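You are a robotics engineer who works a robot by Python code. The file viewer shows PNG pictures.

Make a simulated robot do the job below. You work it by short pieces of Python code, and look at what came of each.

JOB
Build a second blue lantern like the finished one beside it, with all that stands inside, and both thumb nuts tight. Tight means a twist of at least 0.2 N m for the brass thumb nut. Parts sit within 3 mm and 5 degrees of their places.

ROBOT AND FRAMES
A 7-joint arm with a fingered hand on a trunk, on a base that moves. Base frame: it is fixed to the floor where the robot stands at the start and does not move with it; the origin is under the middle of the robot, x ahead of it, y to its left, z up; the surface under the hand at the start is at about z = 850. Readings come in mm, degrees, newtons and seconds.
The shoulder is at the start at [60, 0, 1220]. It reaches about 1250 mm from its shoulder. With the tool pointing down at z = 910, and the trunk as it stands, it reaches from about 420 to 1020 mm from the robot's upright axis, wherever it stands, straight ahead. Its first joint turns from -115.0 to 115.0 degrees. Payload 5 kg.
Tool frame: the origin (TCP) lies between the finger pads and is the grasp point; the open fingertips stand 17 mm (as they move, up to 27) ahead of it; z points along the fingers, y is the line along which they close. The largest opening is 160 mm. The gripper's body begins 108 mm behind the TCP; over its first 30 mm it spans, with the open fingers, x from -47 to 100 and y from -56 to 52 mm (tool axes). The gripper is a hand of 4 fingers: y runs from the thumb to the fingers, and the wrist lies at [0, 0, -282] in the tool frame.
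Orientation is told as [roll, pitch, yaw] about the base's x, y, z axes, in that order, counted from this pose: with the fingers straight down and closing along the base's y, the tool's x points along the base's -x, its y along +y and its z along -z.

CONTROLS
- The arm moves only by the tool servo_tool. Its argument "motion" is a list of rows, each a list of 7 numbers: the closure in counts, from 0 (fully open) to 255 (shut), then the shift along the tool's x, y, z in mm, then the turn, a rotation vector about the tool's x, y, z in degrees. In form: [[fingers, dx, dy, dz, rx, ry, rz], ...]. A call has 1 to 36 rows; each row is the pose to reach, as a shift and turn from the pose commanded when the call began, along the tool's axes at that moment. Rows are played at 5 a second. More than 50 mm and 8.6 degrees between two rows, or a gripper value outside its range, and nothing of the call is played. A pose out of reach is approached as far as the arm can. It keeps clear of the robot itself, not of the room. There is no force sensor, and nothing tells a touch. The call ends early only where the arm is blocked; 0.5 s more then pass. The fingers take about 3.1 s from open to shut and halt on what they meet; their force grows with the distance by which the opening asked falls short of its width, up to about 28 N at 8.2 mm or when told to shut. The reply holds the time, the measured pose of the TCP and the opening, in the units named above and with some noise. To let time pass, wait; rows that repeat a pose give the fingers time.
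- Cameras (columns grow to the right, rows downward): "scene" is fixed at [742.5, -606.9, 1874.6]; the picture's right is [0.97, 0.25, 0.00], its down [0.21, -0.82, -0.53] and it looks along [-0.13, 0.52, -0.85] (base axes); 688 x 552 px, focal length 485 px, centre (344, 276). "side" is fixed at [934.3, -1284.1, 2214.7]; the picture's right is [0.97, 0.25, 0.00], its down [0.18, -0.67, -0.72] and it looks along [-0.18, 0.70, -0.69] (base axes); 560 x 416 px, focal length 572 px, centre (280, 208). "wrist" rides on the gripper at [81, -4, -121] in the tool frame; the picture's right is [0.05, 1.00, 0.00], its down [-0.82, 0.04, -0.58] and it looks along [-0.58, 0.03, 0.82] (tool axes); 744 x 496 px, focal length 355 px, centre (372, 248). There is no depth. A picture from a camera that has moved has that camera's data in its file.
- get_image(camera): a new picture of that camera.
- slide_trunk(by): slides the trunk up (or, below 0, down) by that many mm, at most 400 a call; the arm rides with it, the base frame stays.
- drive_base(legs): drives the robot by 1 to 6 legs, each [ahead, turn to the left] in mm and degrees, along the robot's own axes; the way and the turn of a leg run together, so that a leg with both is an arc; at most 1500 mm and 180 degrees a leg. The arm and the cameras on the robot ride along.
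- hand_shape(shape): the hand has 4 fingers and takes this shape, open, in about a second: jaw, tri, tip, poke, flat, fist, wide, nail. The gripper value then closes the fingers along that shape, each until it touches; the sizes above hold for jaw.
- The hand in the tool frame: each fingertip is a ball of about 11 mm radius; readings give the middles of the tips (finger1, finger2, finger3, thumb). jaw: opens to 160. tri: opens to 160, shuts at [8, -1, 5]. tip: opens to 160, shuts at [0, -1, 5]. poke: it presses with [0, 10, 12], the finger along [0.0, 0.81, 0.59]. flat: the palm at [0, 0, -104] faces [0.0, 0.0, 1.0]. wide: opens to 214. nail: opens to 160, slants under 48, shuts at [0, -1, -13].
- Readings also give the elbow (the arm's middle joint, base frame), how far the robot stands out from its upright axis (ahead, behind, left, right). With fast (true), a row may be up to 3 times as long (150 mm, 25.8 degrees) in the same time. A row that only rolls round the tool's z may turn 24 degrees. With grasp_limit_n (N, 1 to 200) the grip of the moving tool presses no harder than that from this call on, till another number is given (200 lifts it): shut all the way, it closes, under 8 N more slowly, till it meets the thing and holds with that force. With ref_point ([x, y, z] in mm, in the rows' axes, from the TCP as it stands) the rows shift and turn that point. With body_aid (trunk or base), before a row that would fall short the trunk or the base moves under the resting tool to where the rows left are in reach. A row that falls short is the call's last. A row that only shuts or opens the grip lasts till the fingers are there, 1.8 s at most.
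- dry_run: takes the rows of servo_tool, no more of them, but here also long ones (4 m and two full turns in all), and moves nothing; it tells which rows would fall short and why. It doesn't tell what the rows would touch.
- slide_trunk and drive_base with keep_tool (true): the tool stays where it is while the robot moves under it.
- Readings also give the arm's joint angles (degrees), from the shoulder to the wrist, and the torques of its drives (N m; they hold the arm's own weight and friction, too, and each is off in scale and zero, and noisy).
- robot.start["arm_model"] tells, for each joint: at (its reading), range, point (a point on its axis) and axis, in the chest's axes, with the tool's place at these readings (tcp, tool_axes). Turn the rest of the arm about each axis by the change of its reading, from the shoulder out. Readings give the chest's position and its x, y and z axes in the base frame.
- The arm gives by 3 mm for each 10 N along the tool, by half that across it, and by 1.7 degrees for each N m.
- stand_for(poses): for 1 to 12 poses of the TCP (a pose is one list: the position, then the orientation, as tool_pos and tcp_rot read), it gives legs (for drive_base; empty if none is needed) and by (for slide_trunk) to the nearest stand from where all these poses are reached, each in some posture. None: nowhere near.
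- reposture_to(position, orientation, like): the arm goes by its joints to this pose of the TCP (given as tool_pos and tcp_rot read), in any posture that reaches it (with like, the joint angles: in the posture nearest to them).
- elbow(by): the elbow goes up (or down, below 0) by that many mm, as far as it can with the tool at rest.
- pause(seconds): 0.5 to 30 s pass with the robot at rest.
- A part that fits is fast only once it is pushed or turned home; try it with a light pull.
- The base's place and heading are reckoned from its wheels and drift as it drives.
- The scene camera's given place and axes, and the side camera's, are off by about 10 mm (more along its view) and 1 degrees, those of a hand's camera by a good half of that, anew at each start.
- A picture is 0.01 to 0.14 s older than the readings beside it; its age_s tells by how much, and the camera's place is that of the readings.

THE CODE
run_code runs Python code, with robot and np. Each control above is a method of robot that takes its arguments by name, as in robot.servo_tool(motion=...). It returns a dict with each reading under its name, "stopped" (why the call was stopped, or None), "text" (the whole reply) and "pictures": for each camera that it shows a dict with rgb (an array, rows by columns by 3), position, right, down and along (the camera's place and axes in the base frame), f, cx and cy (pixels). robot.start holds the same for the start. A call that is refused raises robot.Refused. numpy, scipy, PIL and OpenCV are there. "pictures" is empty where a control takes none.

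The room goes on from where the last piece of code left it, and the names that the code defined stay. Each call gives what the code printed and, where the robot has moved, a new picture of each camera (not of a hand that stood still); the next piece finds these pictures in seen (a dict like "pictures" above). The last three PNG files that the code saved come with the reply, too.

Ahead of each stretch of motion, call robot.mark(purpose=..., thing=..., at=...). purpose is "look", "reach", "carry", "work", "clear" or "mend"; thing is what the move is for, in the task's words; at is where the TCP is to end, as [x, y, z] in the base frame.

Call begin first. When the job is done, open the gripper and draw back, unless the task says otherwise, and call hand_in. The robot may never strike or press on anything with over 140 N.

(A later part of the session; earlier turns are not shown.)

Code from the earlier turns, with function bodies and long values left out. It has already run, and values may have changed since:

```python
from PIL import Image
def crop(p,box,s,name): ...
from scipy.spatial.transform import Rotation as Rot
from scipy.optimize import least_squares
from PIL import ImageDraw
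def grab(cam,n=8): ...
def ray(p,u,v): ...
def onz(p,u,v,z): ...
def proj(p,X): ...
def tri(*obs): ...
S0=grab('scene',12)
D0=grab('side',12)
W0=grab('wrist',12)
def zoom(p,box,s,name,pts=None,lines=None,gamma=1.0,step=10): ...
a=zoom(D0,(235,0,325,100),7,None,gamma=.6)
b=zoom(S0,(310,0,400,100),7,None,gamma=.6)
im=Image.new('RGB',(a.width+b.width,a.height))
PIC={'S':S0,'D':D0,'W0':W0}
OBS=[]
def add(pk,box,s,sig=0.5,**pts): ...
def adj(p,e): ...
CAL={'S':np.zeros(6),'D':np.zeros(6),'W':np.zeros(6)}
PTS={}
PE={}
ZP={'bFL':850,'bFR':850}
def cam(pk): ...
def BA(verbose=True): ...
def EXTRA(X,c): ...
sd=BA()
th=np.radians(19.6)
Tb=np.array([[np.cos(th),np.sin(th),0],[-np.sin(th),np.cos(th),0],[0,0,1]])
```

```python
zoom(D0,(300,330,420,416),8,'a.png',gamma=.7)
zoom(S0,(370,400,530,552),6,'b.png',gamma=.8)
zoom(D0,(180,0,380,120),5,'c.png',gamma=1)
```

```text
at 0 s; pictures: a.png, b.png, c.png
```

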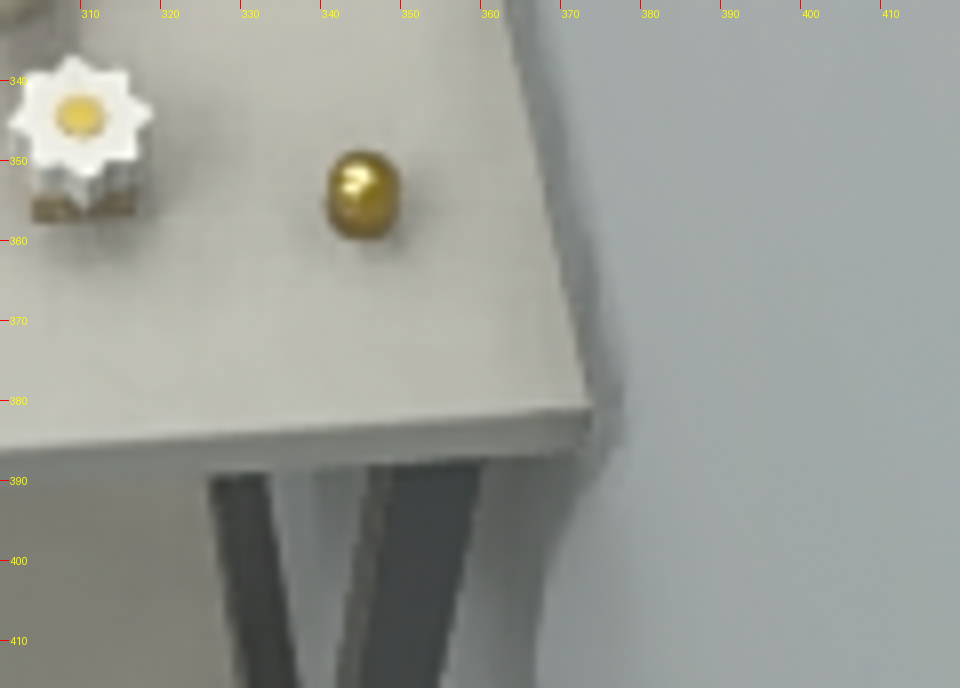

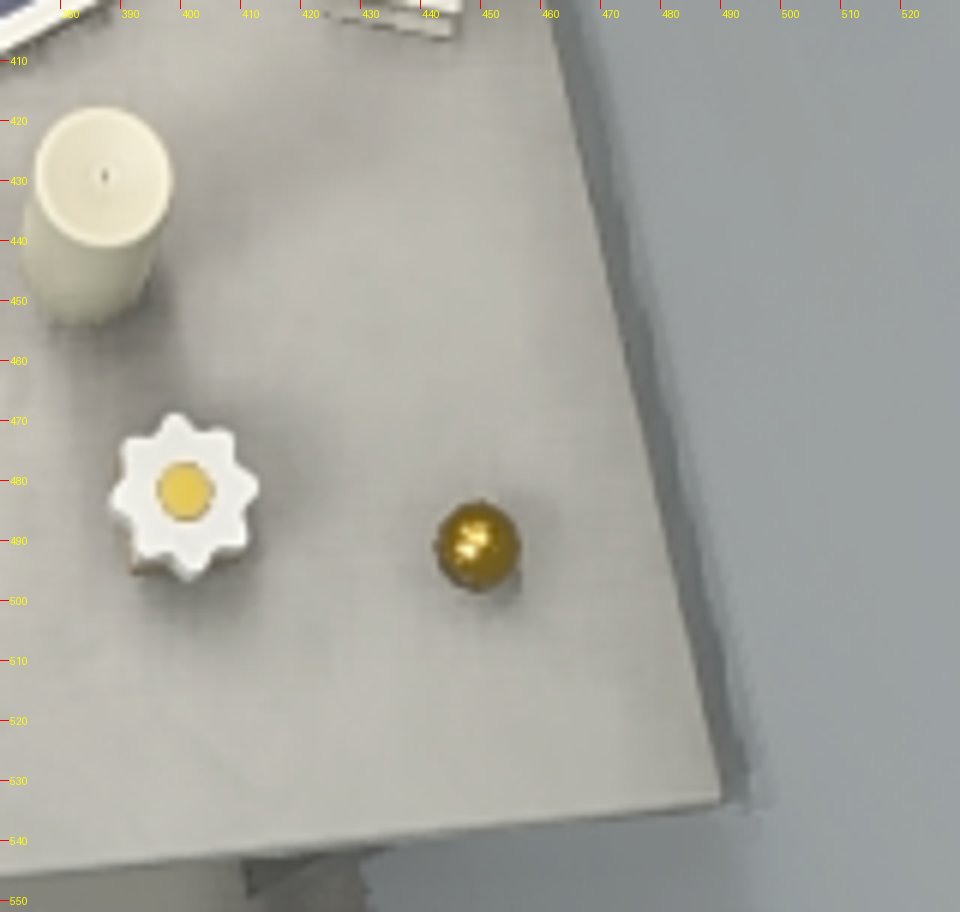

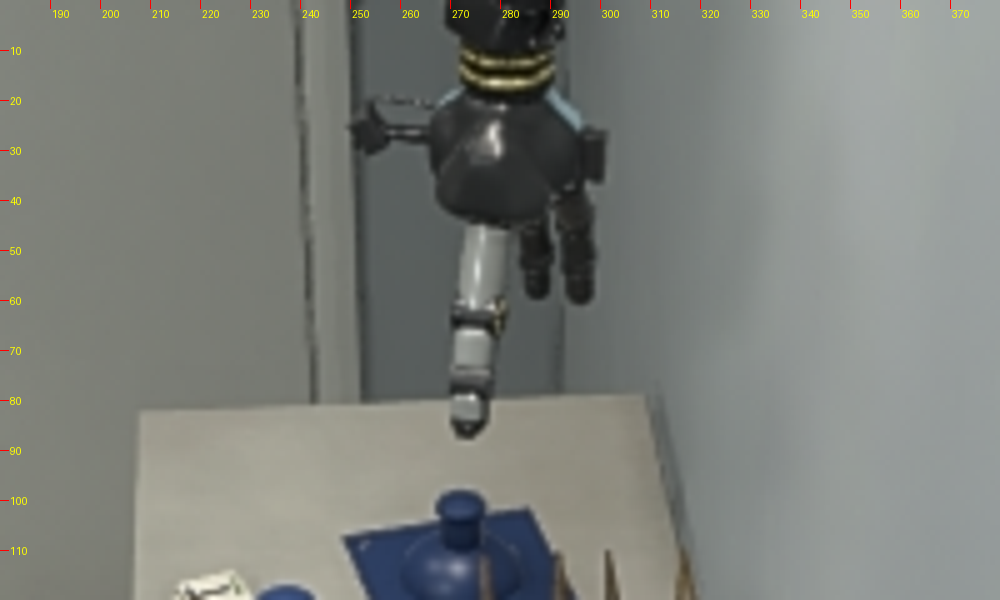

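```python
th=np.radians(19.0);Tb=np.array([[np.cos(th),np.sin(th),0],[-np.sin(th),np.cos(th),0],[0,0,1]])
S=cam('S');D=cam('D')
for uv in[(490.3,533.3),(461.5,400),(384,53.5),(254,61),(247,550)]:print('S edge',Tb@onz(S,*uv,850))
for uv in[(373.8,381),(362.7,330),(309,78.6),(208,82)]:print('D edge',Tb@onz(D,*uv,850))
for uv in[(495,533),(466.5,400)]:print('S shadow',Tb@onz(S,*uv,850))
for uv in[(120,111),(162,108),(250,104)]:print('far wall',Tb@onz(S,*uv,0))
vw=(Tb@onz(S,250,104,0))[1]
for uv in[(293.5,10),(292.5,75)]:
    d=Tb@ray(D,*uv);o=Tb@D['position'];print('corner',o+d*(vw-o[1])/d[1])
for uv in[(359,45)]:
    d=Tb@ray(S,*uv);o=Tb@S['position'];print('corner',o+d*(vw-o[1])/d[1])
for n,X in PTS.items():print(n,Tb@X)
R0=np.diag([-1.,1,-1])
def Rrpy(rpy): return Rot.from_euler('xyz',rpy,degrees=True).as_matrix()@R0
def rpy(R): return Rot.from_matrix(R@R0.T).as_euler('xyz',degrees=True)
print(Rrpy([0,0,.1]))
zoom(W0,(0,120,744,496),2,'a.png',gamma=.7,step=50)
```

```text
S edge [ 776.36 -758.59  850.  ]
S edge [ 778.09 -502.42  850.  ]
S edge [777.24 760.61 850.  ]
S edge [316.26 763.11 850.  ]
S edge [ 321.23 -745.76  850.  ]
D edge [ 777.61 -760.14  850.  ]
D edge [ 777.07 -600.56  850.  ]
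D edge [777.06 763.28 850.  ]
D edge [318.65 764.8  850.  ]
S shadow [ 785.26 -758.88  850.  ]
S shadow [ 788.82 -503.39  850.  ]
far wall [-623.53 1656.22    0.  ]
far wall [-378.31 1658.97    0.  ]
far wall [ 142.09 1643.69    0.  ]
corner [ 788.8  1643.69  776.91]
corner [ 791.25 1643.69  354.14]
corner [ 789.23 1643.69  333.01]
b1 [687.93 -97.95 870.69]
b2 [656.88 -73.48 869.39]
b3 [619.78 -88.38 870.66]
b4 [ 614.09 -127.13  870.43]
b5 [ 645.16 -151.37  870.87]
b6 [ 681.57 -137.42  871.01]
bFL [ 551.58 -387.25  850.16]
bFR [ 700.18 -387.46  850.16]
ctop [ 599.11 -577.86  957.29]
fl [ 618.87 -659.84  886.  ]
fl2 [ 428.26 -212.93  890.13]
hole [ 428.36 -543.6   868.77]
kBL [573.41 230.86 855.73]
kFL [573.53  93.85 858.69]
knob [590.58 482.85 919.77]
mBR [ 535.69  127.53 1059.39]
mFL [ 363.62  -36.88 1064.75]
mFR [ 527.89  -40.05 1060.49]
nut1 [720.31  15.53 860.45]
nut2 [ 713.72 -680.34  860.01]
p1f [ 591.53  218.46 1047.12]
p1n [ 590.34  106.91 1049.43]
p2f [ 646.64  220.2  1045.1 ]
p2n [ 644.43  105.17 1049.48]
p3f [ 681.82  219.69 1046.12]
p3n [ 679.8   106.5  1049.74]
p4f [ 736.63  219.99 1045.5 ]
p4n [ 735.02  105.9  1048.37]
rA [494.55 546.9  852.07]
rB [655.11 578.01 852.08]
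rC [688.6  414.44 852.06]
ring [ 624.03 -314.24  877.79]
tBL [ 551.12 -238.22 1053.98]
tBR [ 700.4  -239.13 1053.99]
tFL [ 551.27 -387.26 1053.98]
tFR [ 699.88 -387.2  1053.96]
[[-1. -0.  0.]
 [-0.  1.  0.]
 [ 0.  0. -1.]]
at 0 s; pictures: a.png
```

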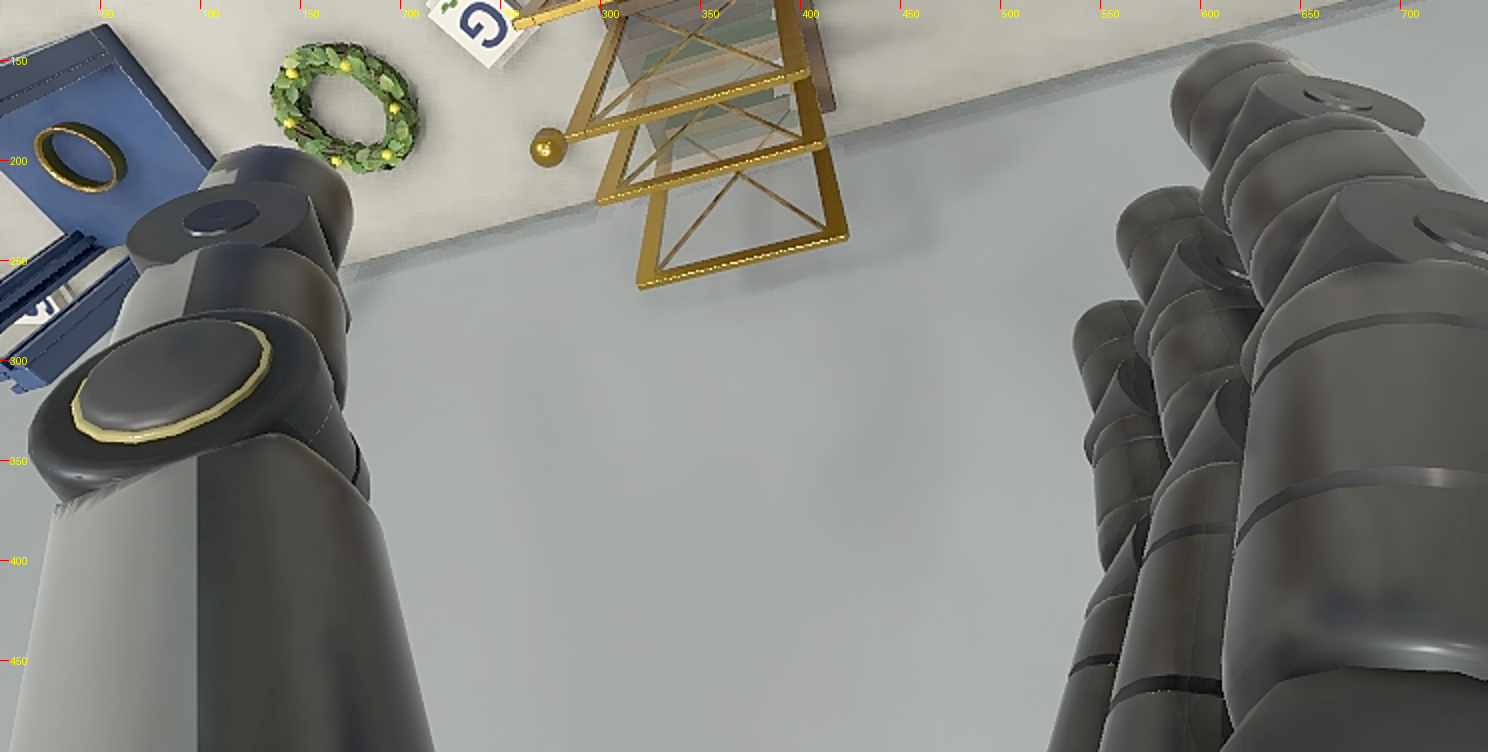

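```python
def T(X): return Tb@np.asarray(X,float)
def B(X): return Tb.T@np.asarray(X,float)
def sph(p,C,r,n=40):
    d=C-p['position'];L=np.linalg.norm(d);d=d/L;a=np.cross(d,[0,0,1.]);a/=np.linalg.norm(a);b=np.cross(d,a)
    t=np.linspace(0,2*np.pi,n);rr=r*np.sqrt(1-r*r/L/L)
    return proj(p,C-d*r*r/L+rr*(np.outer(np.cos(t),a)+np.outer(np.sin(t),b)))
def circ(c,r,n=48):
    t=np.linspace(0,2*np.pi,n);return np.array([B(c+np.array([r*np.cos(a),r*np.sin(a),0])) for a in t])
st=robot.start;Rt=Rrpy(st['tcp_rot']);pt=np.array(st['tool_pos'])
W=cam('W0')
L=[sph(W,pt+Rt@np.array(t),11) for t in st['fingertips']]
zoom(W0,(520,125,700,330),5,'a.png',gamma=.6,lines=L)
wc=np.mean([T(PTS['b%d'%i]) for i in range(1,7)],0);print(wc)
L2=L+[proj(W,circ(np.r_[wc[:2],859],r)) for r in(30,48)]+[proj(W,circ(T(PTS['ring']),26))]
zoom(W0,(0,120,220,260),5,'b.png',gamma=.6,lines=L2)
for n,uv in dict(G1=(295+436/7,70+1118/7),G2=(295+568/7,70+1050/7),G3=(295+372/7,70+1035/7),P1=(250+371/4,230+80/4),P2=(250+354/4,230+140/4)).items():print(n,T(onz(S,*uv,852)))
mb=[T(onz(S,245+x/8,115+y/8,881)) for x,y in[(423,822),(528,771),(530,677),(321,680),(321,777)]];print(np.array(mb))
print([np.degrees(np.arctan2(*(T(PTS['b%d'%i])-wc)[1::-1]))%60 for i in range(1,7)])
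```

```text
[ 650.9  -112.62  870.51]
G1 [601.37 -20.12 852.  ]
G2 [655.68   8.16 852.  ]
G3 [580.77  22.81 852.  ]
P1 [556.88 -82.92 852.  ]
P2 [ 542.02 -128.75  852.  ]
[[446.1   12.1  881.  ]
 [481.87  30.68 881.  ]
 [484.67  72.04 881.  ]
 [413.83  77.49 881.  ]
 [412.87  34.68 881.  ]]
[np.float64(21.61723348535677), np.float64(21.311265965713034), np.float64(22.08096345541486), np.float64(21.509577370191636), np.float64(21.575750079840148), np.float64(21.041950754255808)]
at 0 s; pictures: a.png, b.png
```

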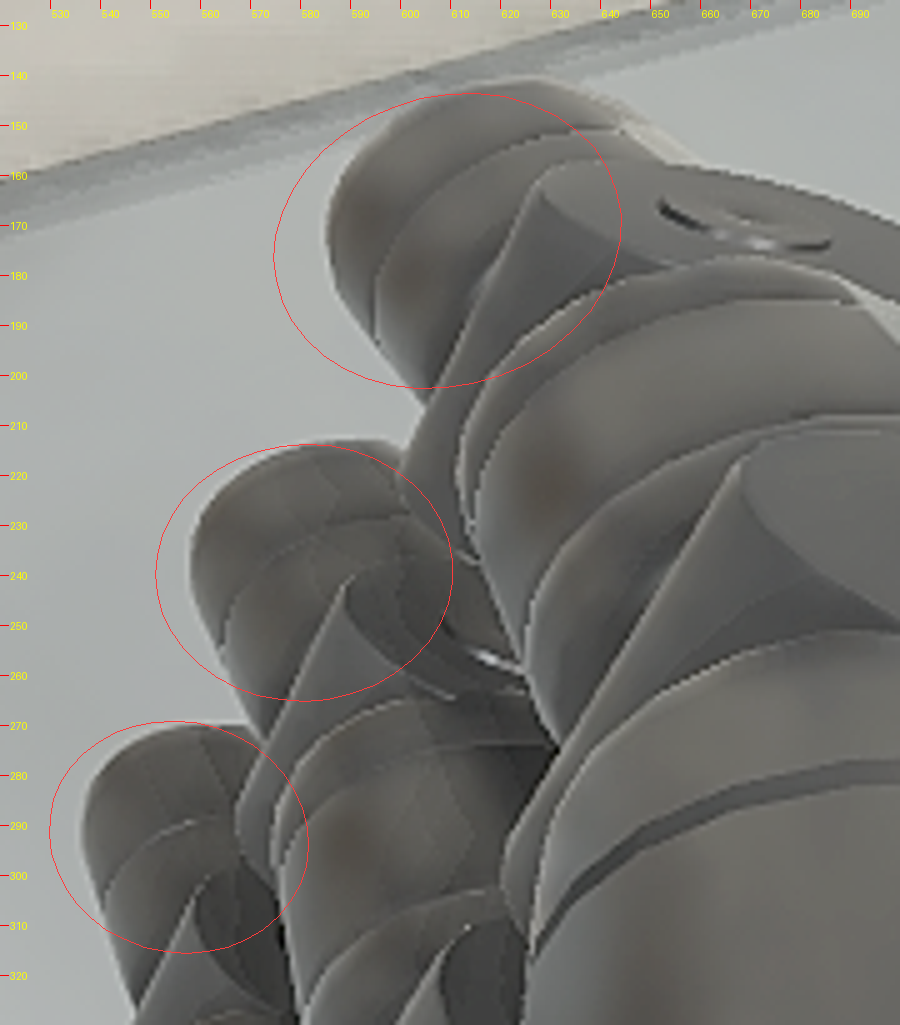

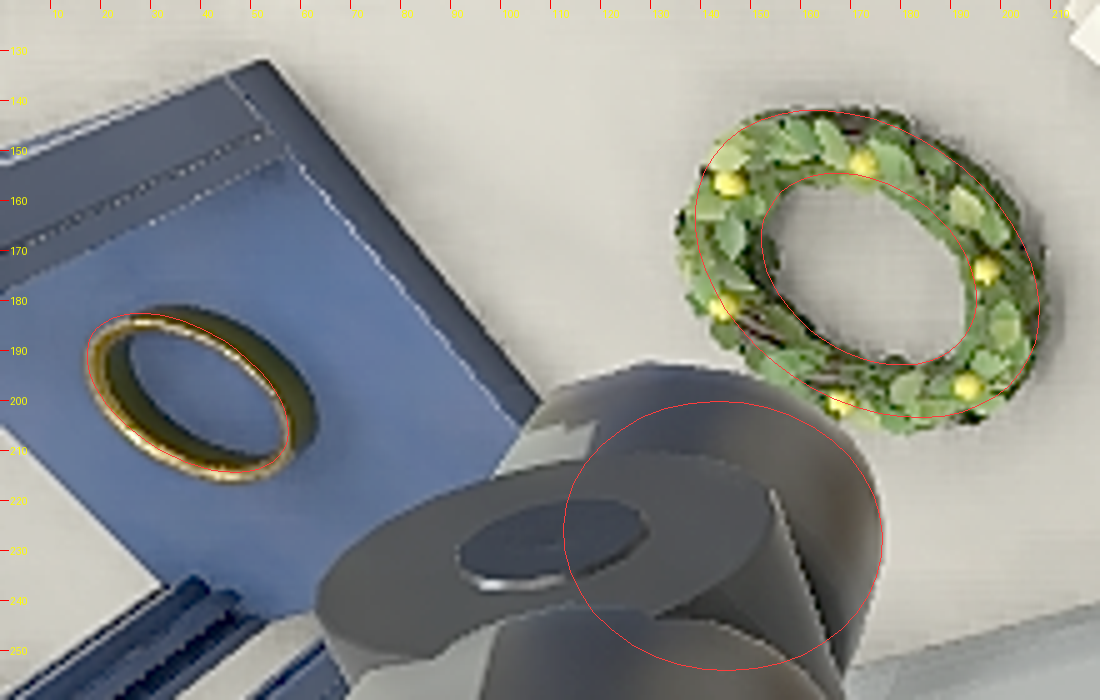

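```python
from scipy.spatial.transform import Slerp
def RT(yaw=0,pitch=0,roll=0,tu=0,tv=0):
    # yaw about z counted from table axes; tu/tv: extra tilt about table u / v axes
    R=Rot.from_euler('xyz',[roll,pitch,yaw],degrees=True).as_matrix()@R0
    return Rot.from_rotvec(np.radians([tu,tv,0])).as_matrix()@R
ST={'p':T(st['tool_pos']),'R':Tb@Rrpy([0,0,0.05]),'o':160.,'r':st}
LOG=[]
def cnt(o): return float(np.clip(255*(1-o/160.),0,255))
def meas(r=None):
    r=r or ST['r'];return T(r['tool_pos']),Tb@Rrpy(r['tcp_rot'])
def plan(wps,v=40,w=7.5,acc=14):
    # wps: dicts p,R,o,r(blend radius),v(speed on the leg)
    Ps=[ST['p']];Rs=[ST['R']];Os=[ST['o']];Bs=[0];Vs=[]
    for q in wps:
        Ps.append(np.array(q.get('p',Ps[-1]),float));Rs.append(q.get('R',Rs[-1]));Os.append(q.get('o',Os[-1]));Bs.append(q.get('r',0));Vs.append(q.get('v',v))
    n=len(wps);sl=Slerp(np.arange(n+1),Rot.from_matrix(np.array(Rs)))
    Ln=[max(np.linalg.norm(Ps[i+1]-Ps[i]),1e-6) for i in range(n)]
    ts=np.linspace(0,n,n*300+1);PP=np.array([np.interp(ts,np.arange(n+1),np.array(Ps)[:,k]) for k in range(3)]).T
    for i in range(1,n):
        if Bs[i]>0:
            a=min(Bs[i]/Ln[i-1],.5);b=min(Bs[i]/Ln[i],.5)
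            A=Ps[i]+(Ps[i-1]-Ps[i])*a;C=Ps[i]+(Ps[i+1]-Ps[i])*b
            m=(ts>=i-a)&(ts<=i+b);t=np.where(ts[m]<i,.5*(ts[m]-i+a)/a,.5+.5*(ts[m]-i)/b)[:,None]
            PP[m]=(1-t)**2*A+2*t*(1-t)*Ps[i]+t*t*C
    RR=sl(ts);OO=np.interp(ts,np.arange(n+1),Os)
    dp=np.linalg.norm(np.diff(PP,axis=0),axis=1);da=np.degrees((RR[:-1].inv()*RR[1:]).magnitude());do=np.abs(np.diff(OO))
    vv=np.array(Vs)[np.minimum(ts[:-1].astype(int),n-1)]
    ds=np.maximum.reduce([dp,da*v/w,do*v/10.,np.full_like(dp,1e-6)])
    lim=np.minimum(v,vv*ds/np.maximum(dp,1e-9))
    sp=np.r_[0,lim[1:],0]
    for i in range(1,len(sp)):sp[i]=min(sp[i],np.sqrt(sp[i-1]**2+2*acc*ds[i-1]))
    for i in range(len(sp)-2,-1,-1):sp[i]=min(sp[i],np.sqrt(sp[i+1]**2+2*acc*ds[i]))
    tt=np.r_[0,np.cumsum(2*ds/(sp[1:]+sp[:-1]))];N=max(1,int(np.ceil(tt[-1])))
    tk=np.interp(np.arange(1,N+1)*tt[-1]/N,tt,ts);tk[-1]=n
    return [(np.array([np.interp(t,ts,PP[:,k]) for k in range(3)]),sl(t).as_matrix(),float(np.interp(t,ts,OO))) for t in tk]
def rows(seq):
    return [[round(cnt(o),1)]+[round(float(x),3) for x in np.r_[ST['R'].T@(p-ST['p']),Rot.from_matrix(ST['R'].T@R).as_rotvec(degrees=True)]] for p,R,o in seq]
def report(r):
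    p,R=meas(r);e=Rot.from_matrix(R@ST['R'].T).as_rotvec(degrees=True)
    print('t',r['time'],'pos',p,'err',p-ST['p'],'rerr',e,'open',r['opening'],'stopped',r['stopped']);print('   q',r['joint angles'],'tau',r['joint torques'])
def play(seq,quiet=False,**kw):
    for i in range(0,len(seq),36):
        s=seq[i:i+36];r=robot.servo_tool(motion=rows(s),**kw)
        ST.update(p=s[-1][0],R=s[-1][1],o=s[-1][2],r=r);LOG.append((dict(ST),{k:v for k,v in r.items() if k!='pictures'}))
        if r['stopped']:
            print(r['text']);report(r);raise RuntimeError('stopped')
    if not quiet:report(r)
    return r
def go(*wps,v=40,w=7.5,acc=14,quiet=False,**kw): return play(plan(wps,v,w,acc),quiet,**kw)
def dry(*wps,**kw):
    s=plan(wps,**kw);k=int(np.ceil(len(s)/36));s=s[::-1][::k][::-1];r=robot.dry_run(motion=rows(s));print(len(s),r['text']);return r
def mark(pu,th_,p): robot.mark(purpose=pu,thing=th_,at=[round(float(x),1) for x in B(p)])
def snap(k,n=6):
    PIC[k]=grab('wrist',n);PIC[k]['pose']=meas();PIC[k]['cmd']=(ST['p'].copy(),ST['R'].copy());PIC[k]['tips']=ST['r'].get('fingertips');return PIC[k]
wp=dict(p=[612,-85,1140],R=RT(-8.5),o=122)
dry(wp,dict(p=[651,-112,1000]),dict(p=[651,-112,878]))
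mark('reach','wreath',[651,-112.6,878])
r=go(wp);print(r['text']);snap('W1')
```

```text
18 every row is in reach
fingertips at the last pose, as now bent (base frame): [[606.0, 188.0, 871.0], [635.0, 194.0, 871.0], [665.0, 199.0, 871.0], [669.0, 15.0, 874.0]]
t 2.7 pos [ 612.51  -85.58 1139.8 ] err [ 0.51 -0.58 -0.2 ] rerr [0.11 0.08 0.2 ] open 122.6 stopped None
   q [5.7, 17.2, 20.9, 114.2, -7.9, 50.0, -81.3] tau [0.83, -33.46, -0.78, -16.63, -0.28, 0.52, 0.18]
time: 2.7
tool_pos: [607.0, 118.5, 1139.8]
tcp_rot: [0.1, 0.1, 10.7]
opening: 122.6
shape: jaw
fingertips: [[30.7, 69.8, 7.2], [0.0, 70.2, 7.2], [-30.3, 70.1, 7.1], [-0.4, -72.1, 4.8]]
joint angles: [5.7, 17.2, 20.9, 114.2, -7.9, 50.0, -81.3]
joint torques: [0.83, -33.46, -0.78, -16.63, -0.28, 0.52, 0.18]
elbow: [248.7, -1.6, 1685.5]
joints allow a turn about the tool's z of: [270.0, -140.0]
trunk travel left (down, up): [-575.0, 415.0]
robot x, y, heading: [0.3, 4.5, 0.1]
stands out: [672.0, 310.0, 350.0, 350.0]
chest position: [-0.5, 0.4, 1220.1]
chest axes: [[1.0, 0.0, 0.0], [0.0, 1.0, -0.0001], [0.0, 0.0001, 1.0]]
at 3 s; pictures: scene, wrist, side
```

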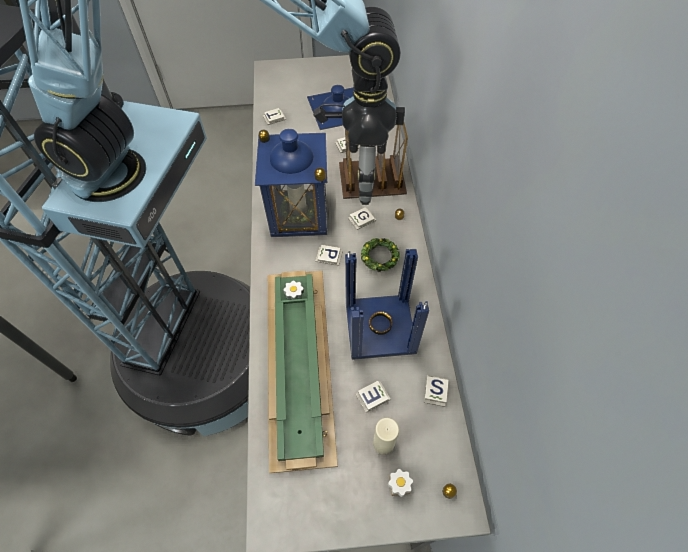

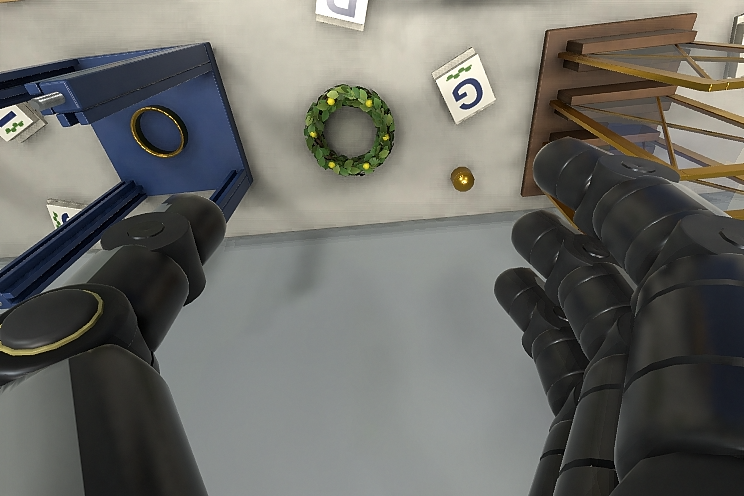

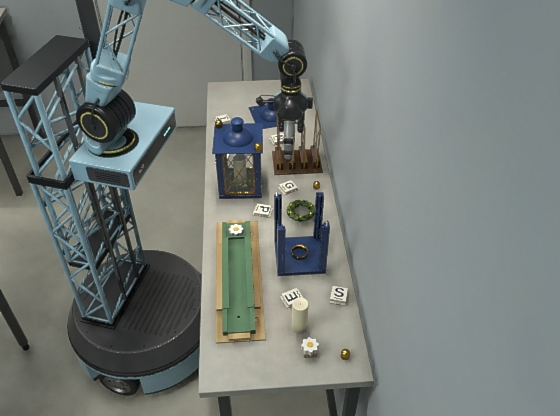

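```python
W1=PIC['W1'];c=cam('W1')
zoom(W1,(0,30,270,320),4,'a.png',gamma=.6,step=20)
zoom(W1,(290,0,510,210),5,'b.png',gamma=.9,step=20,pts=proj(c,[PTS['b%d'%i] for i in range(1,7)]+[PTS['nut1']]))
zoom(W1,(510,0,744,230),4,'c.png',gamma=.8,step=20)
```

```text
at 3 s; pictures: a.png, b.png, c.png
```

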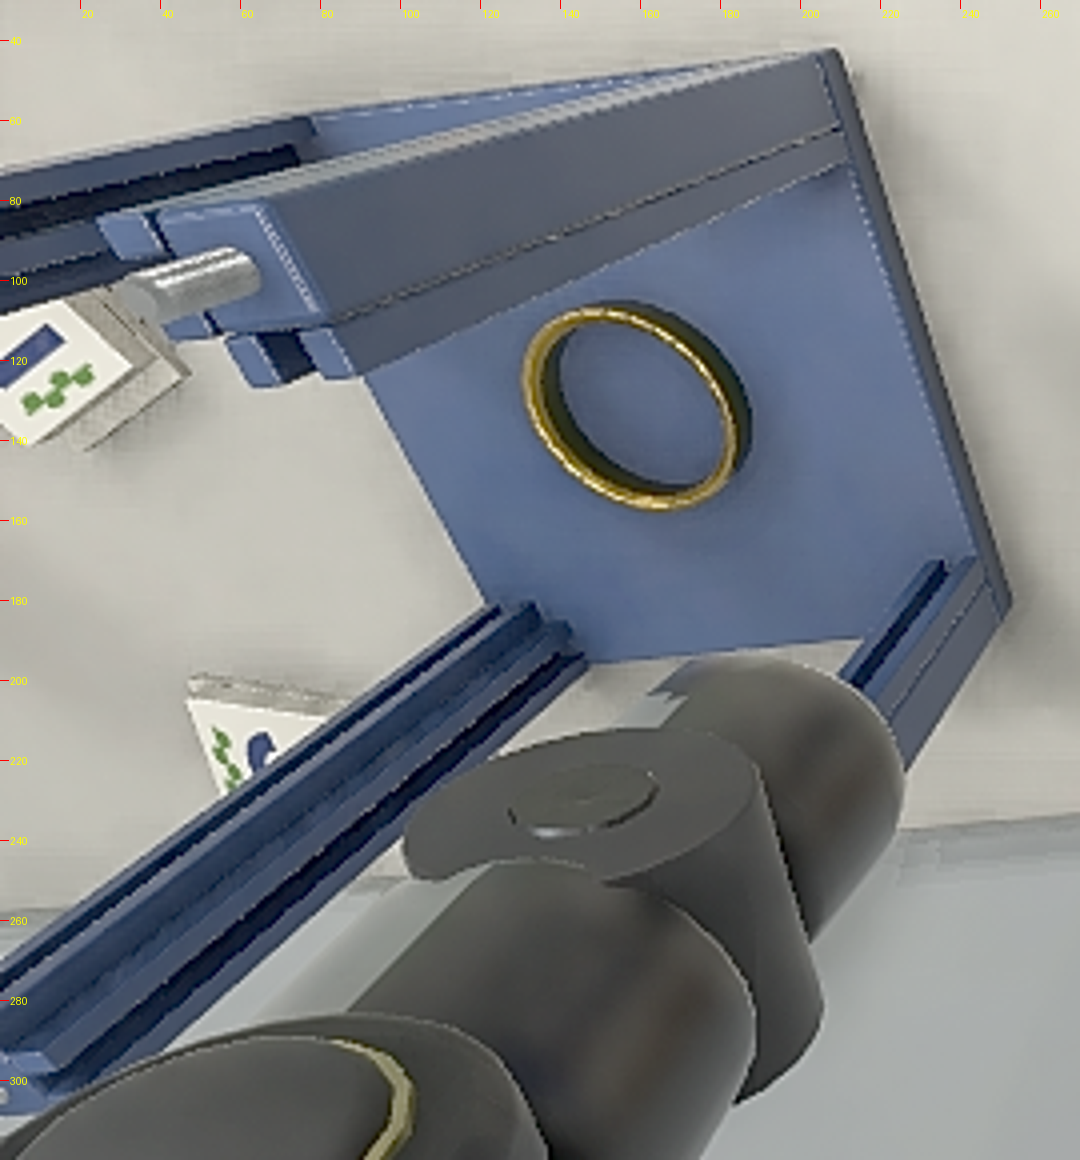

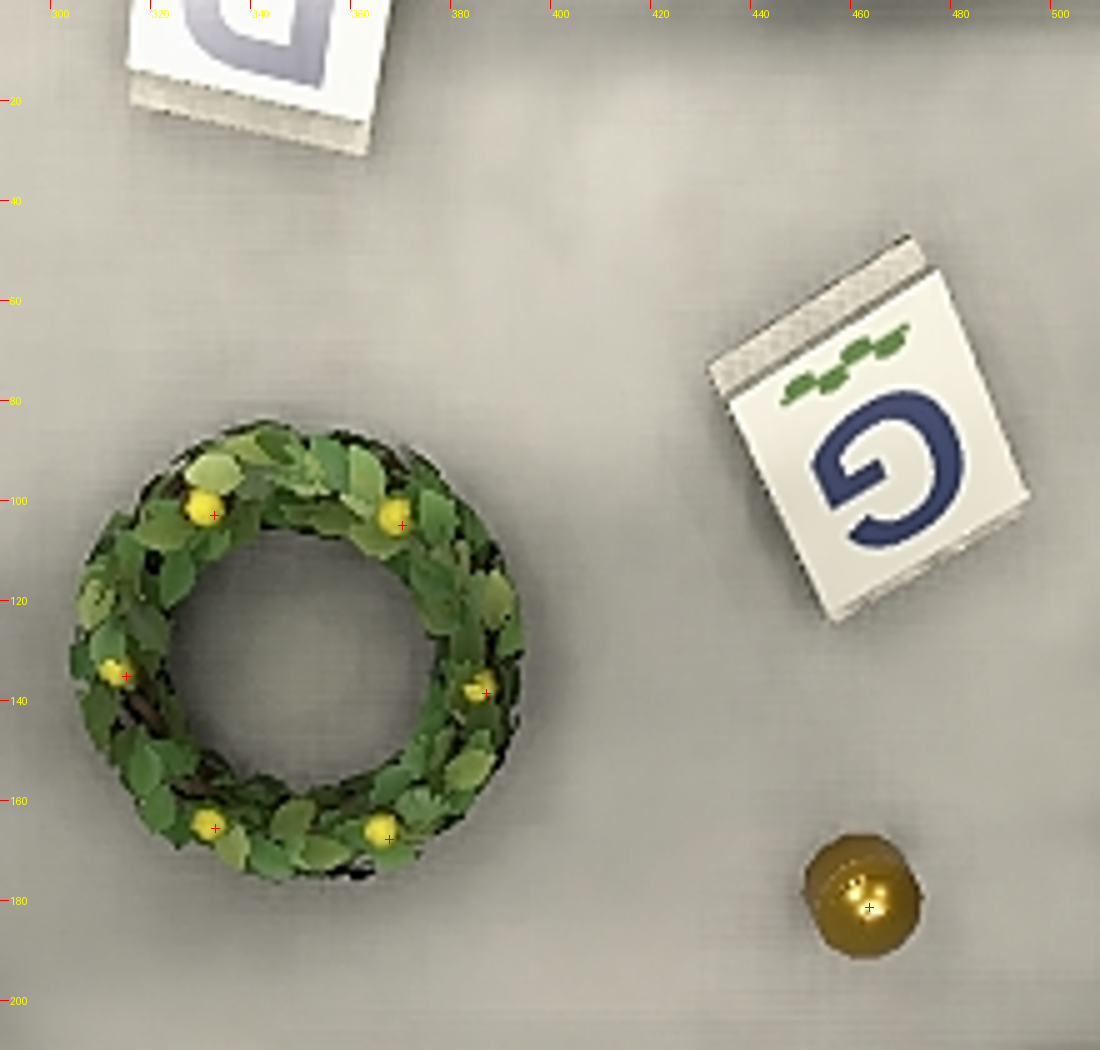

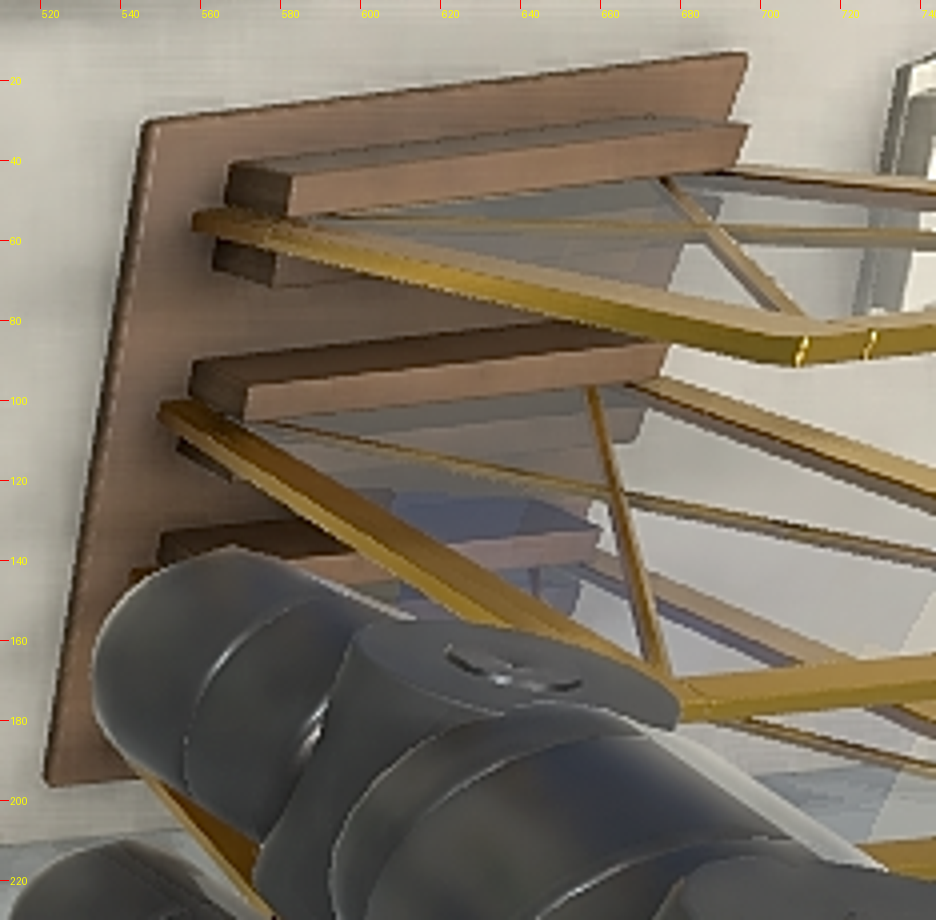

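```python
add('W1',(0,30),4,tBL=(267,203),ring=(630,409),bBL=(838,50),bBR=(1012,600))
add('W0',(0,120),5,bBL=(268,60),ring=(189,398),b4=(730,183),b3=(862,164),b2=(986,269),b1=(968,386),b6=(841,403),b5=(724,307))
add('W1',(290,0),5,b4=(205,507),b3=(395,516),b2=(480,687),b1=(381,830),b6=(209,824),b5=(116,671),nut1=(863,895),Ga=(939,269),Gb=(728,402),Gc=(835,621),Gd=(1030,494))
add('W0',(0,0),3,Ga=(708,309),Gb=(642,381),Gc=(736,462))
add('S',(295,70),7,Ga=(383,1015),Gb=(446,1097),Gc=(560,1037),Gd=(494,961))
add('W1',(510,0),4,kFL=(148,123),kBL=(747,54),p1n=(801,351))
ZP.update(bBL=850,bBR=850)
def EXTRA(X,c):
    r=[(X['t'+a][2]-X['tFL'][2])/.3 for a in('FR','BL','BR')]+[(X[a][2]-X['rA'][2])/.3 for a in('rB','rC')]+[(X['bFL'][2]-X[a][2])/.3 for a in('bFR','bBL')]+[(X['rA'][2]-X['bFL'][2]-2)/1]
    for a in('FL','FR','BL'):r+=list((X['t'+a]-X['b'+a])[:2]/.4)
    r+=list((X['ring']-(X['tFL']+X['tFR']+X['tBL']+X['tBR'])/4)[:2]/.4)
    return r
sd=BA()
for n,X in PTS.items():print(n,T(X),sd[n])
wc=np.mean([T(PTS['b%d'%i]) for i in range(1,7)],0);print(wc)
c=cam('W1')
for n,(x,y) in dict(a=(267,203),b=(329,324),c=(362,377),d=(325,378),e=(305,332),f=(283,384),g=(250,387),h=(228,338),i=(163,210),j=(98,218),k=(116,258),l=(160,255),stud=(243,275)).items():print(n,T(onz(c,x/4,30+y/4,PTS['tBL'][2])))
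```

```text
{'S': array([-0.83,  4.48, -8.69,  0.4 ,  0.01,  0.85]), 'D': array([-1.2 ,  5.84, -1.29,  0.31,  0.37, -0.03]), 'W': array([ 0.37,  1.32,  1.73,  0.19, -0.02,  0.51])} sdW [3.35 2.97 3.47 0.14 0.15 0.17] cost 27.516636636212116 134
b1 [690.15 -99.66 868.76] [3.66 3.34 2.12]
b2 [659.59 -74.47 867.7 ] [3.71 3.37 2.13]
b3 [621.96 -89.33 868.86] [3.74 3.42 2.1 ]
b4 [ 616.31 -128.4   868.22] [3.73 3.45 2.09]
b5 [ 647.61 -153.26  869.02] [3.67 3.42 2.08]
b6 [ 684.2  -138.98  869.27] [3.64 3.36 2.11]
bFL [ 552.28 -390.8   850.12] [3.72 3.79 1.65]
bFR [ 700.95 -391.33  850.13] [3.58 3.6  1.66]
ctop [ 599.5  -581.29  956.39] [3.83 4.74 6.21]
fl [ 619.09 -663.23  884.71] [3.94 4.63 6.14]
fl2 [ 429.82 -215.02  889.28] [ 5.06  7.84 10.26]
hole [ 428.79 -546.18  867.55] [4.27 5.   6.98]
kBL [576.61 230.84 854.62] [4.15 3.52 2.42]
kFL [576.62  91.89 853.39] [3.98 3.48 2.39]
knob [595.32 488.78 914.97] [10.43 34.78 25.23]
mBR [ 538.34  126.92 1058.1 ] [3.92 3.44 2.34]
mFL [ 365.59  -39.22 1064.75] [6.02 9.6  9.45]
mFR [ 529.77  -41.33 1059.1 ] [3.78 3.54 2.11]
nut1 [723.12  14.3  858.85] [3.72 3.29 2.2 ]
nut2 [ 714.03 -684.01  858.63] [3.97 4.59 6.21]
p1f [ 594.87  218.04 1045.95] [3.96 3.37 2.49]
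p1n [ 593.31  105.54 1047.08] [3.87 3.35 2.16]
p2f [ 650.23  219.55 1044.05] [3.92 3.31 2.5 ]
p2n [ 647.48  103.99 1048.36] [3.78 3.29 2.27]
p3f [ 685.54  218.88 1045.19] [3.89 3.28 2.42]
p3n [ 683.    105.18 1048.7 ] [3.75 3.25 2.26]
p4f [ 740.54  218.93 1044.73] [3.87 3.23 2.39]
p4n [ 738.41  104.35 1047.47] [3.71 3.19 2.24]
rA [498.94 546.85 851.78] [5.04 5.14 1.92]
rB [660.34 578.39 851.78] [4.59 4.26 1.94]
rC [693.14 414.2  851.75] [4.32 3.74 1.94]
ring [ 626.54 -316.88  876.4 ] [3.59 3.55 2.06]
tBL [ 552.68 -241.97 1054.25] [3.68 3.59 1.95]
tBR [ 701.58 -243.22 1054.27] [3.55 3.57 1.98]
tFL [ 552.16 -390.84 1054.25] [3.7  3.78 1.96]
tFR [ 700.83 -391.31 1054.23] [3.56 3.6  1.97]
Ga [588.83  23.39 859.67] [3.89 3.45 2.22]
Gb [608.24 -19.09 861.89] [3.82 3.43 2.24]
Gc [654.24   4.03 863.68] [3.79 3.37 2.27]
Gd [633.22  45.14 861.08] [3.87 3.73 3.83]
bBL [ 552.68 -242.01  850.12] [3.73 3.62 1.66]
[ 653.3  -114.02  868.64]
a [ 552.7  -241.98 1054.25]
b [ 568.07 -242.54 1054.25]
c [ 575.35 -241.99 1054.25]
d [ 574.95 -247.24 1054.25]
e [ 568.74 -246.44 1054.25]
f [ 575.13 -253.6  1054.25]
g [ 575.05 -258.47 1054.25]
h [ 568.41 -257.5  1054.25]
i [ 552.1  -256.11 1054.25]
j [ 552.14 -265.26 1054.25]
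k [ 557.05 -266.13 1054.25]
l [ 557.3  -260.03 1054.25]
stud [ 560.83 -250.49 1054.25]
at 3 s; pictures: none, as the robot has not moved
```

```python
r=go(dict(p=[652,-113,1010],r=60),dict(p=[652,-113,905],o=120),dict(p=[652,-113,873],v=16));snap('W2')
print(r['fingertips'])
zoom(PIC['W2'],(150,80,600,400),3,'a.png',gamma=.8,step=20,pts=proj(cam('W2'),[PTS['b%d'%i] for i in range(1,7)]))
zoom(grab('scene'),(320,130,440,290),7,'b.png',gamma=.7)
```

```text
t 5.4 pos [ 651.14 -112.84  872.9 ] err [-0.86  0.16 -0.1 ] rerr [0.01 0.1  0.2 ] open 120.8 stopped None
   q [-0.4, 43.7, 12.1, 112.5, -19.5, 25.9, -73.8] tau [0.95, -45.36, -0.08, -12.08, -0.29, 0.44, 0.19]
[[30.4, 70.3, 6.0], [0.0, 71.9, 6.0], [-29.9, 71.3, 6.1], [0.1, -72.9, 4.5]]
at 5 s; pictures: scene, wrist, side, a.png, b.png
```

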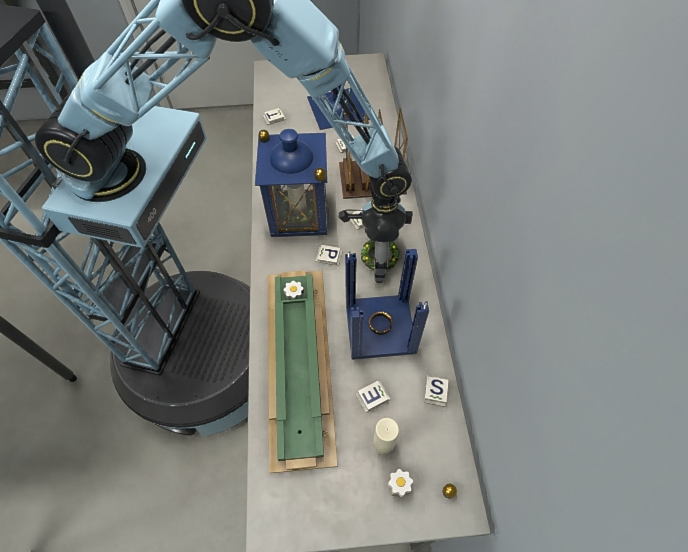

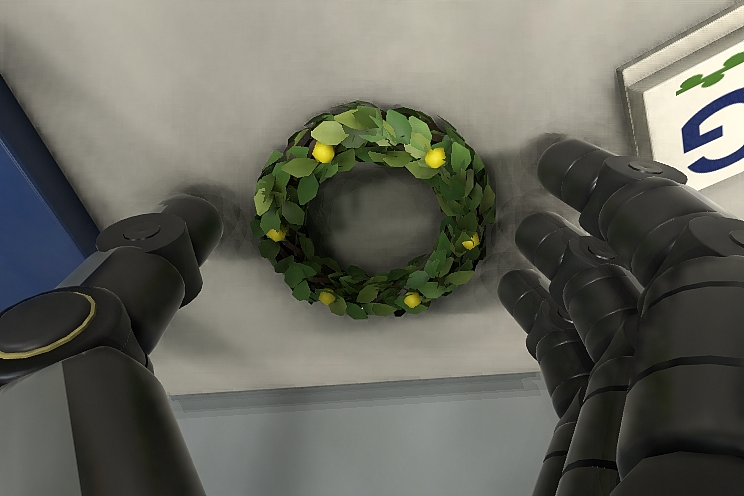

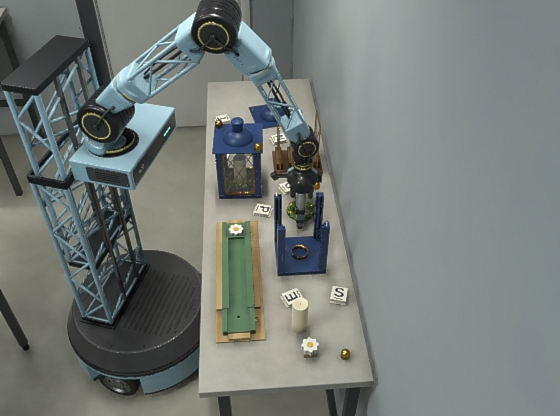

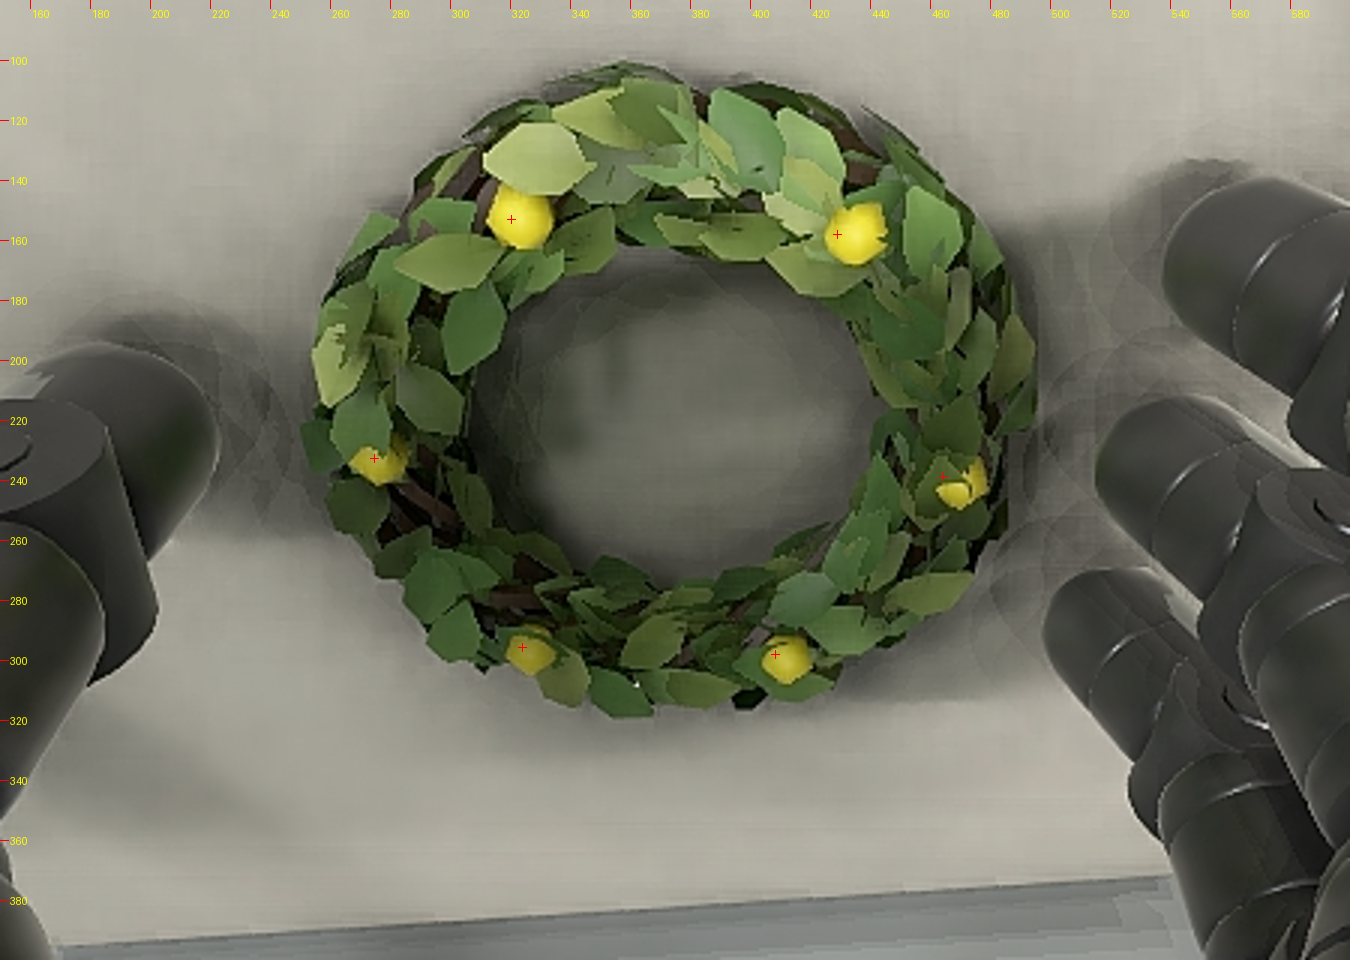

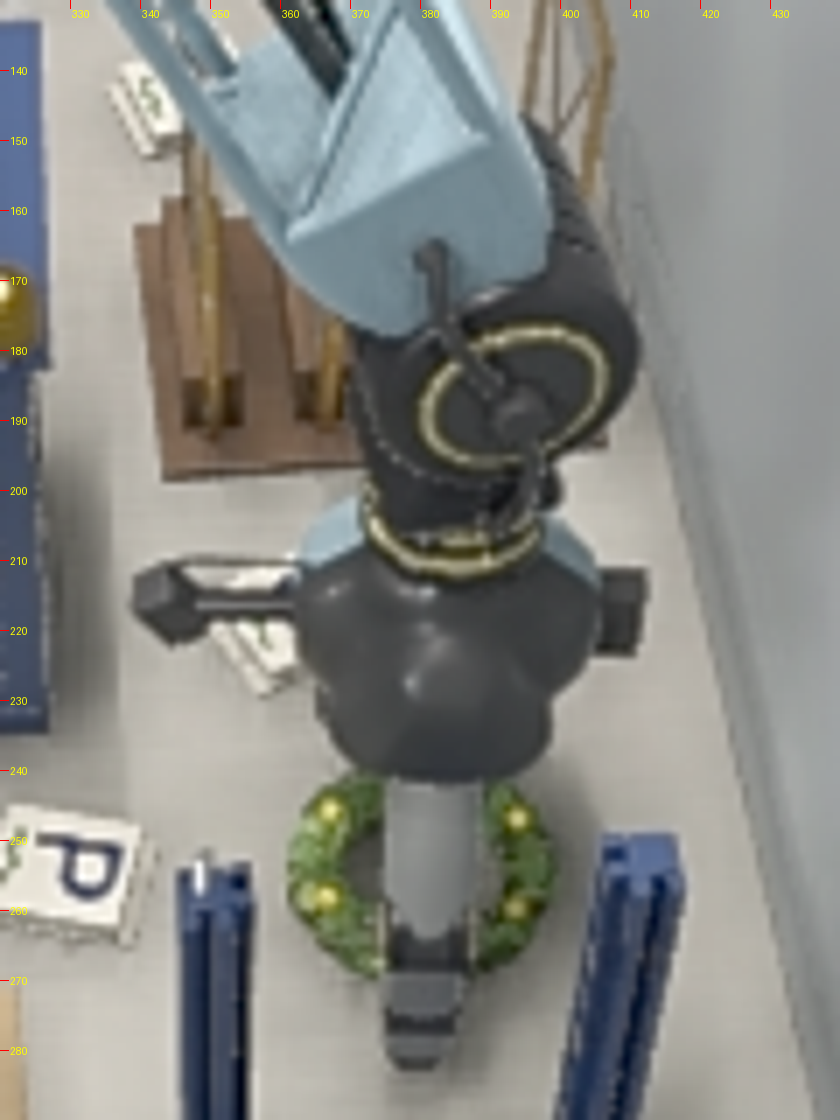

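```python
add('W2',(150,80),3,sig=.7,b4=(521,217),b3=(856,233),b2=(961,483),b1=(787,659),b6=(531,649),b5=(379,458))
add('W2',(0,0),1,sig=1,Gb=(642,91))
sd=BA()
wc=np.mean([T(PTS['b%d'%i]) for i in range(1,7)],0);print(wc)
for n in['bBL','tBL','tBR','tFL','tFR','ring','kFL','Gb']:print(n,T(PTS[n]),sd[n])
print(PE)
c=cam('W2');p,R=meas()
L=[sph(c,B(p+R@np.array(t)),11) for t in ST['r']['fingertips']]
zoom(PIC['W2'],(130,100,620,360),3,'a.png',gamma=.7,step=20,lines=L)
```

```text
{'S': array([ 1.26,  2.89, -1.68,  0.39,  0.02,  0.9 ]), 'D': array([ 0.08,  4.47,  9.05,  0.29,  0.4 , -0.  ]), 'W': array([-0.23,  2.56,  5.59,  0.23,  0.04,  0.56])} sdW [3.3  3.02 2.94 0.12 0.12 0.17] cost 32.00130981912669 148
[ 655.19 -113.3   868.9 ]
bBL [ 555.21 -240.38  850.3 ] [3.56 3.48 1.66]
tBL [ 555.25 -240.35 1053.5 ] [3.53 3.45 1.88]
tBR [ 703.19 -241.64 1053.51] [3.49 3.42 1.91]
tFL [ 554.43 -388.39 1053.49] [3.55 3.52 1.89]
tFR [ 702.33 -388.97 1053.47] [3.5  3.34 1.91]
ring [ 628.52 -314.83  876.23] [3.49 3.34 2.05]
kFL [579.11  91.44 853.83] [3.71 3.47 2.33]
Gb [610.24 -18.7  863.31] [3.63 3.4  2.03]
{'W0': array([-0.19, -0.03, -0.04,  0.03, -0.03, -0.1 ]), 'W1': array([ 0.37,  0.02, -0.19, -0.01,  0.05,  0.16]), 'W2': array([-0.16,  0.03,  0.25, -0.01, -0.02, -0.02])}
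at 5 s; pictures: a.png
```

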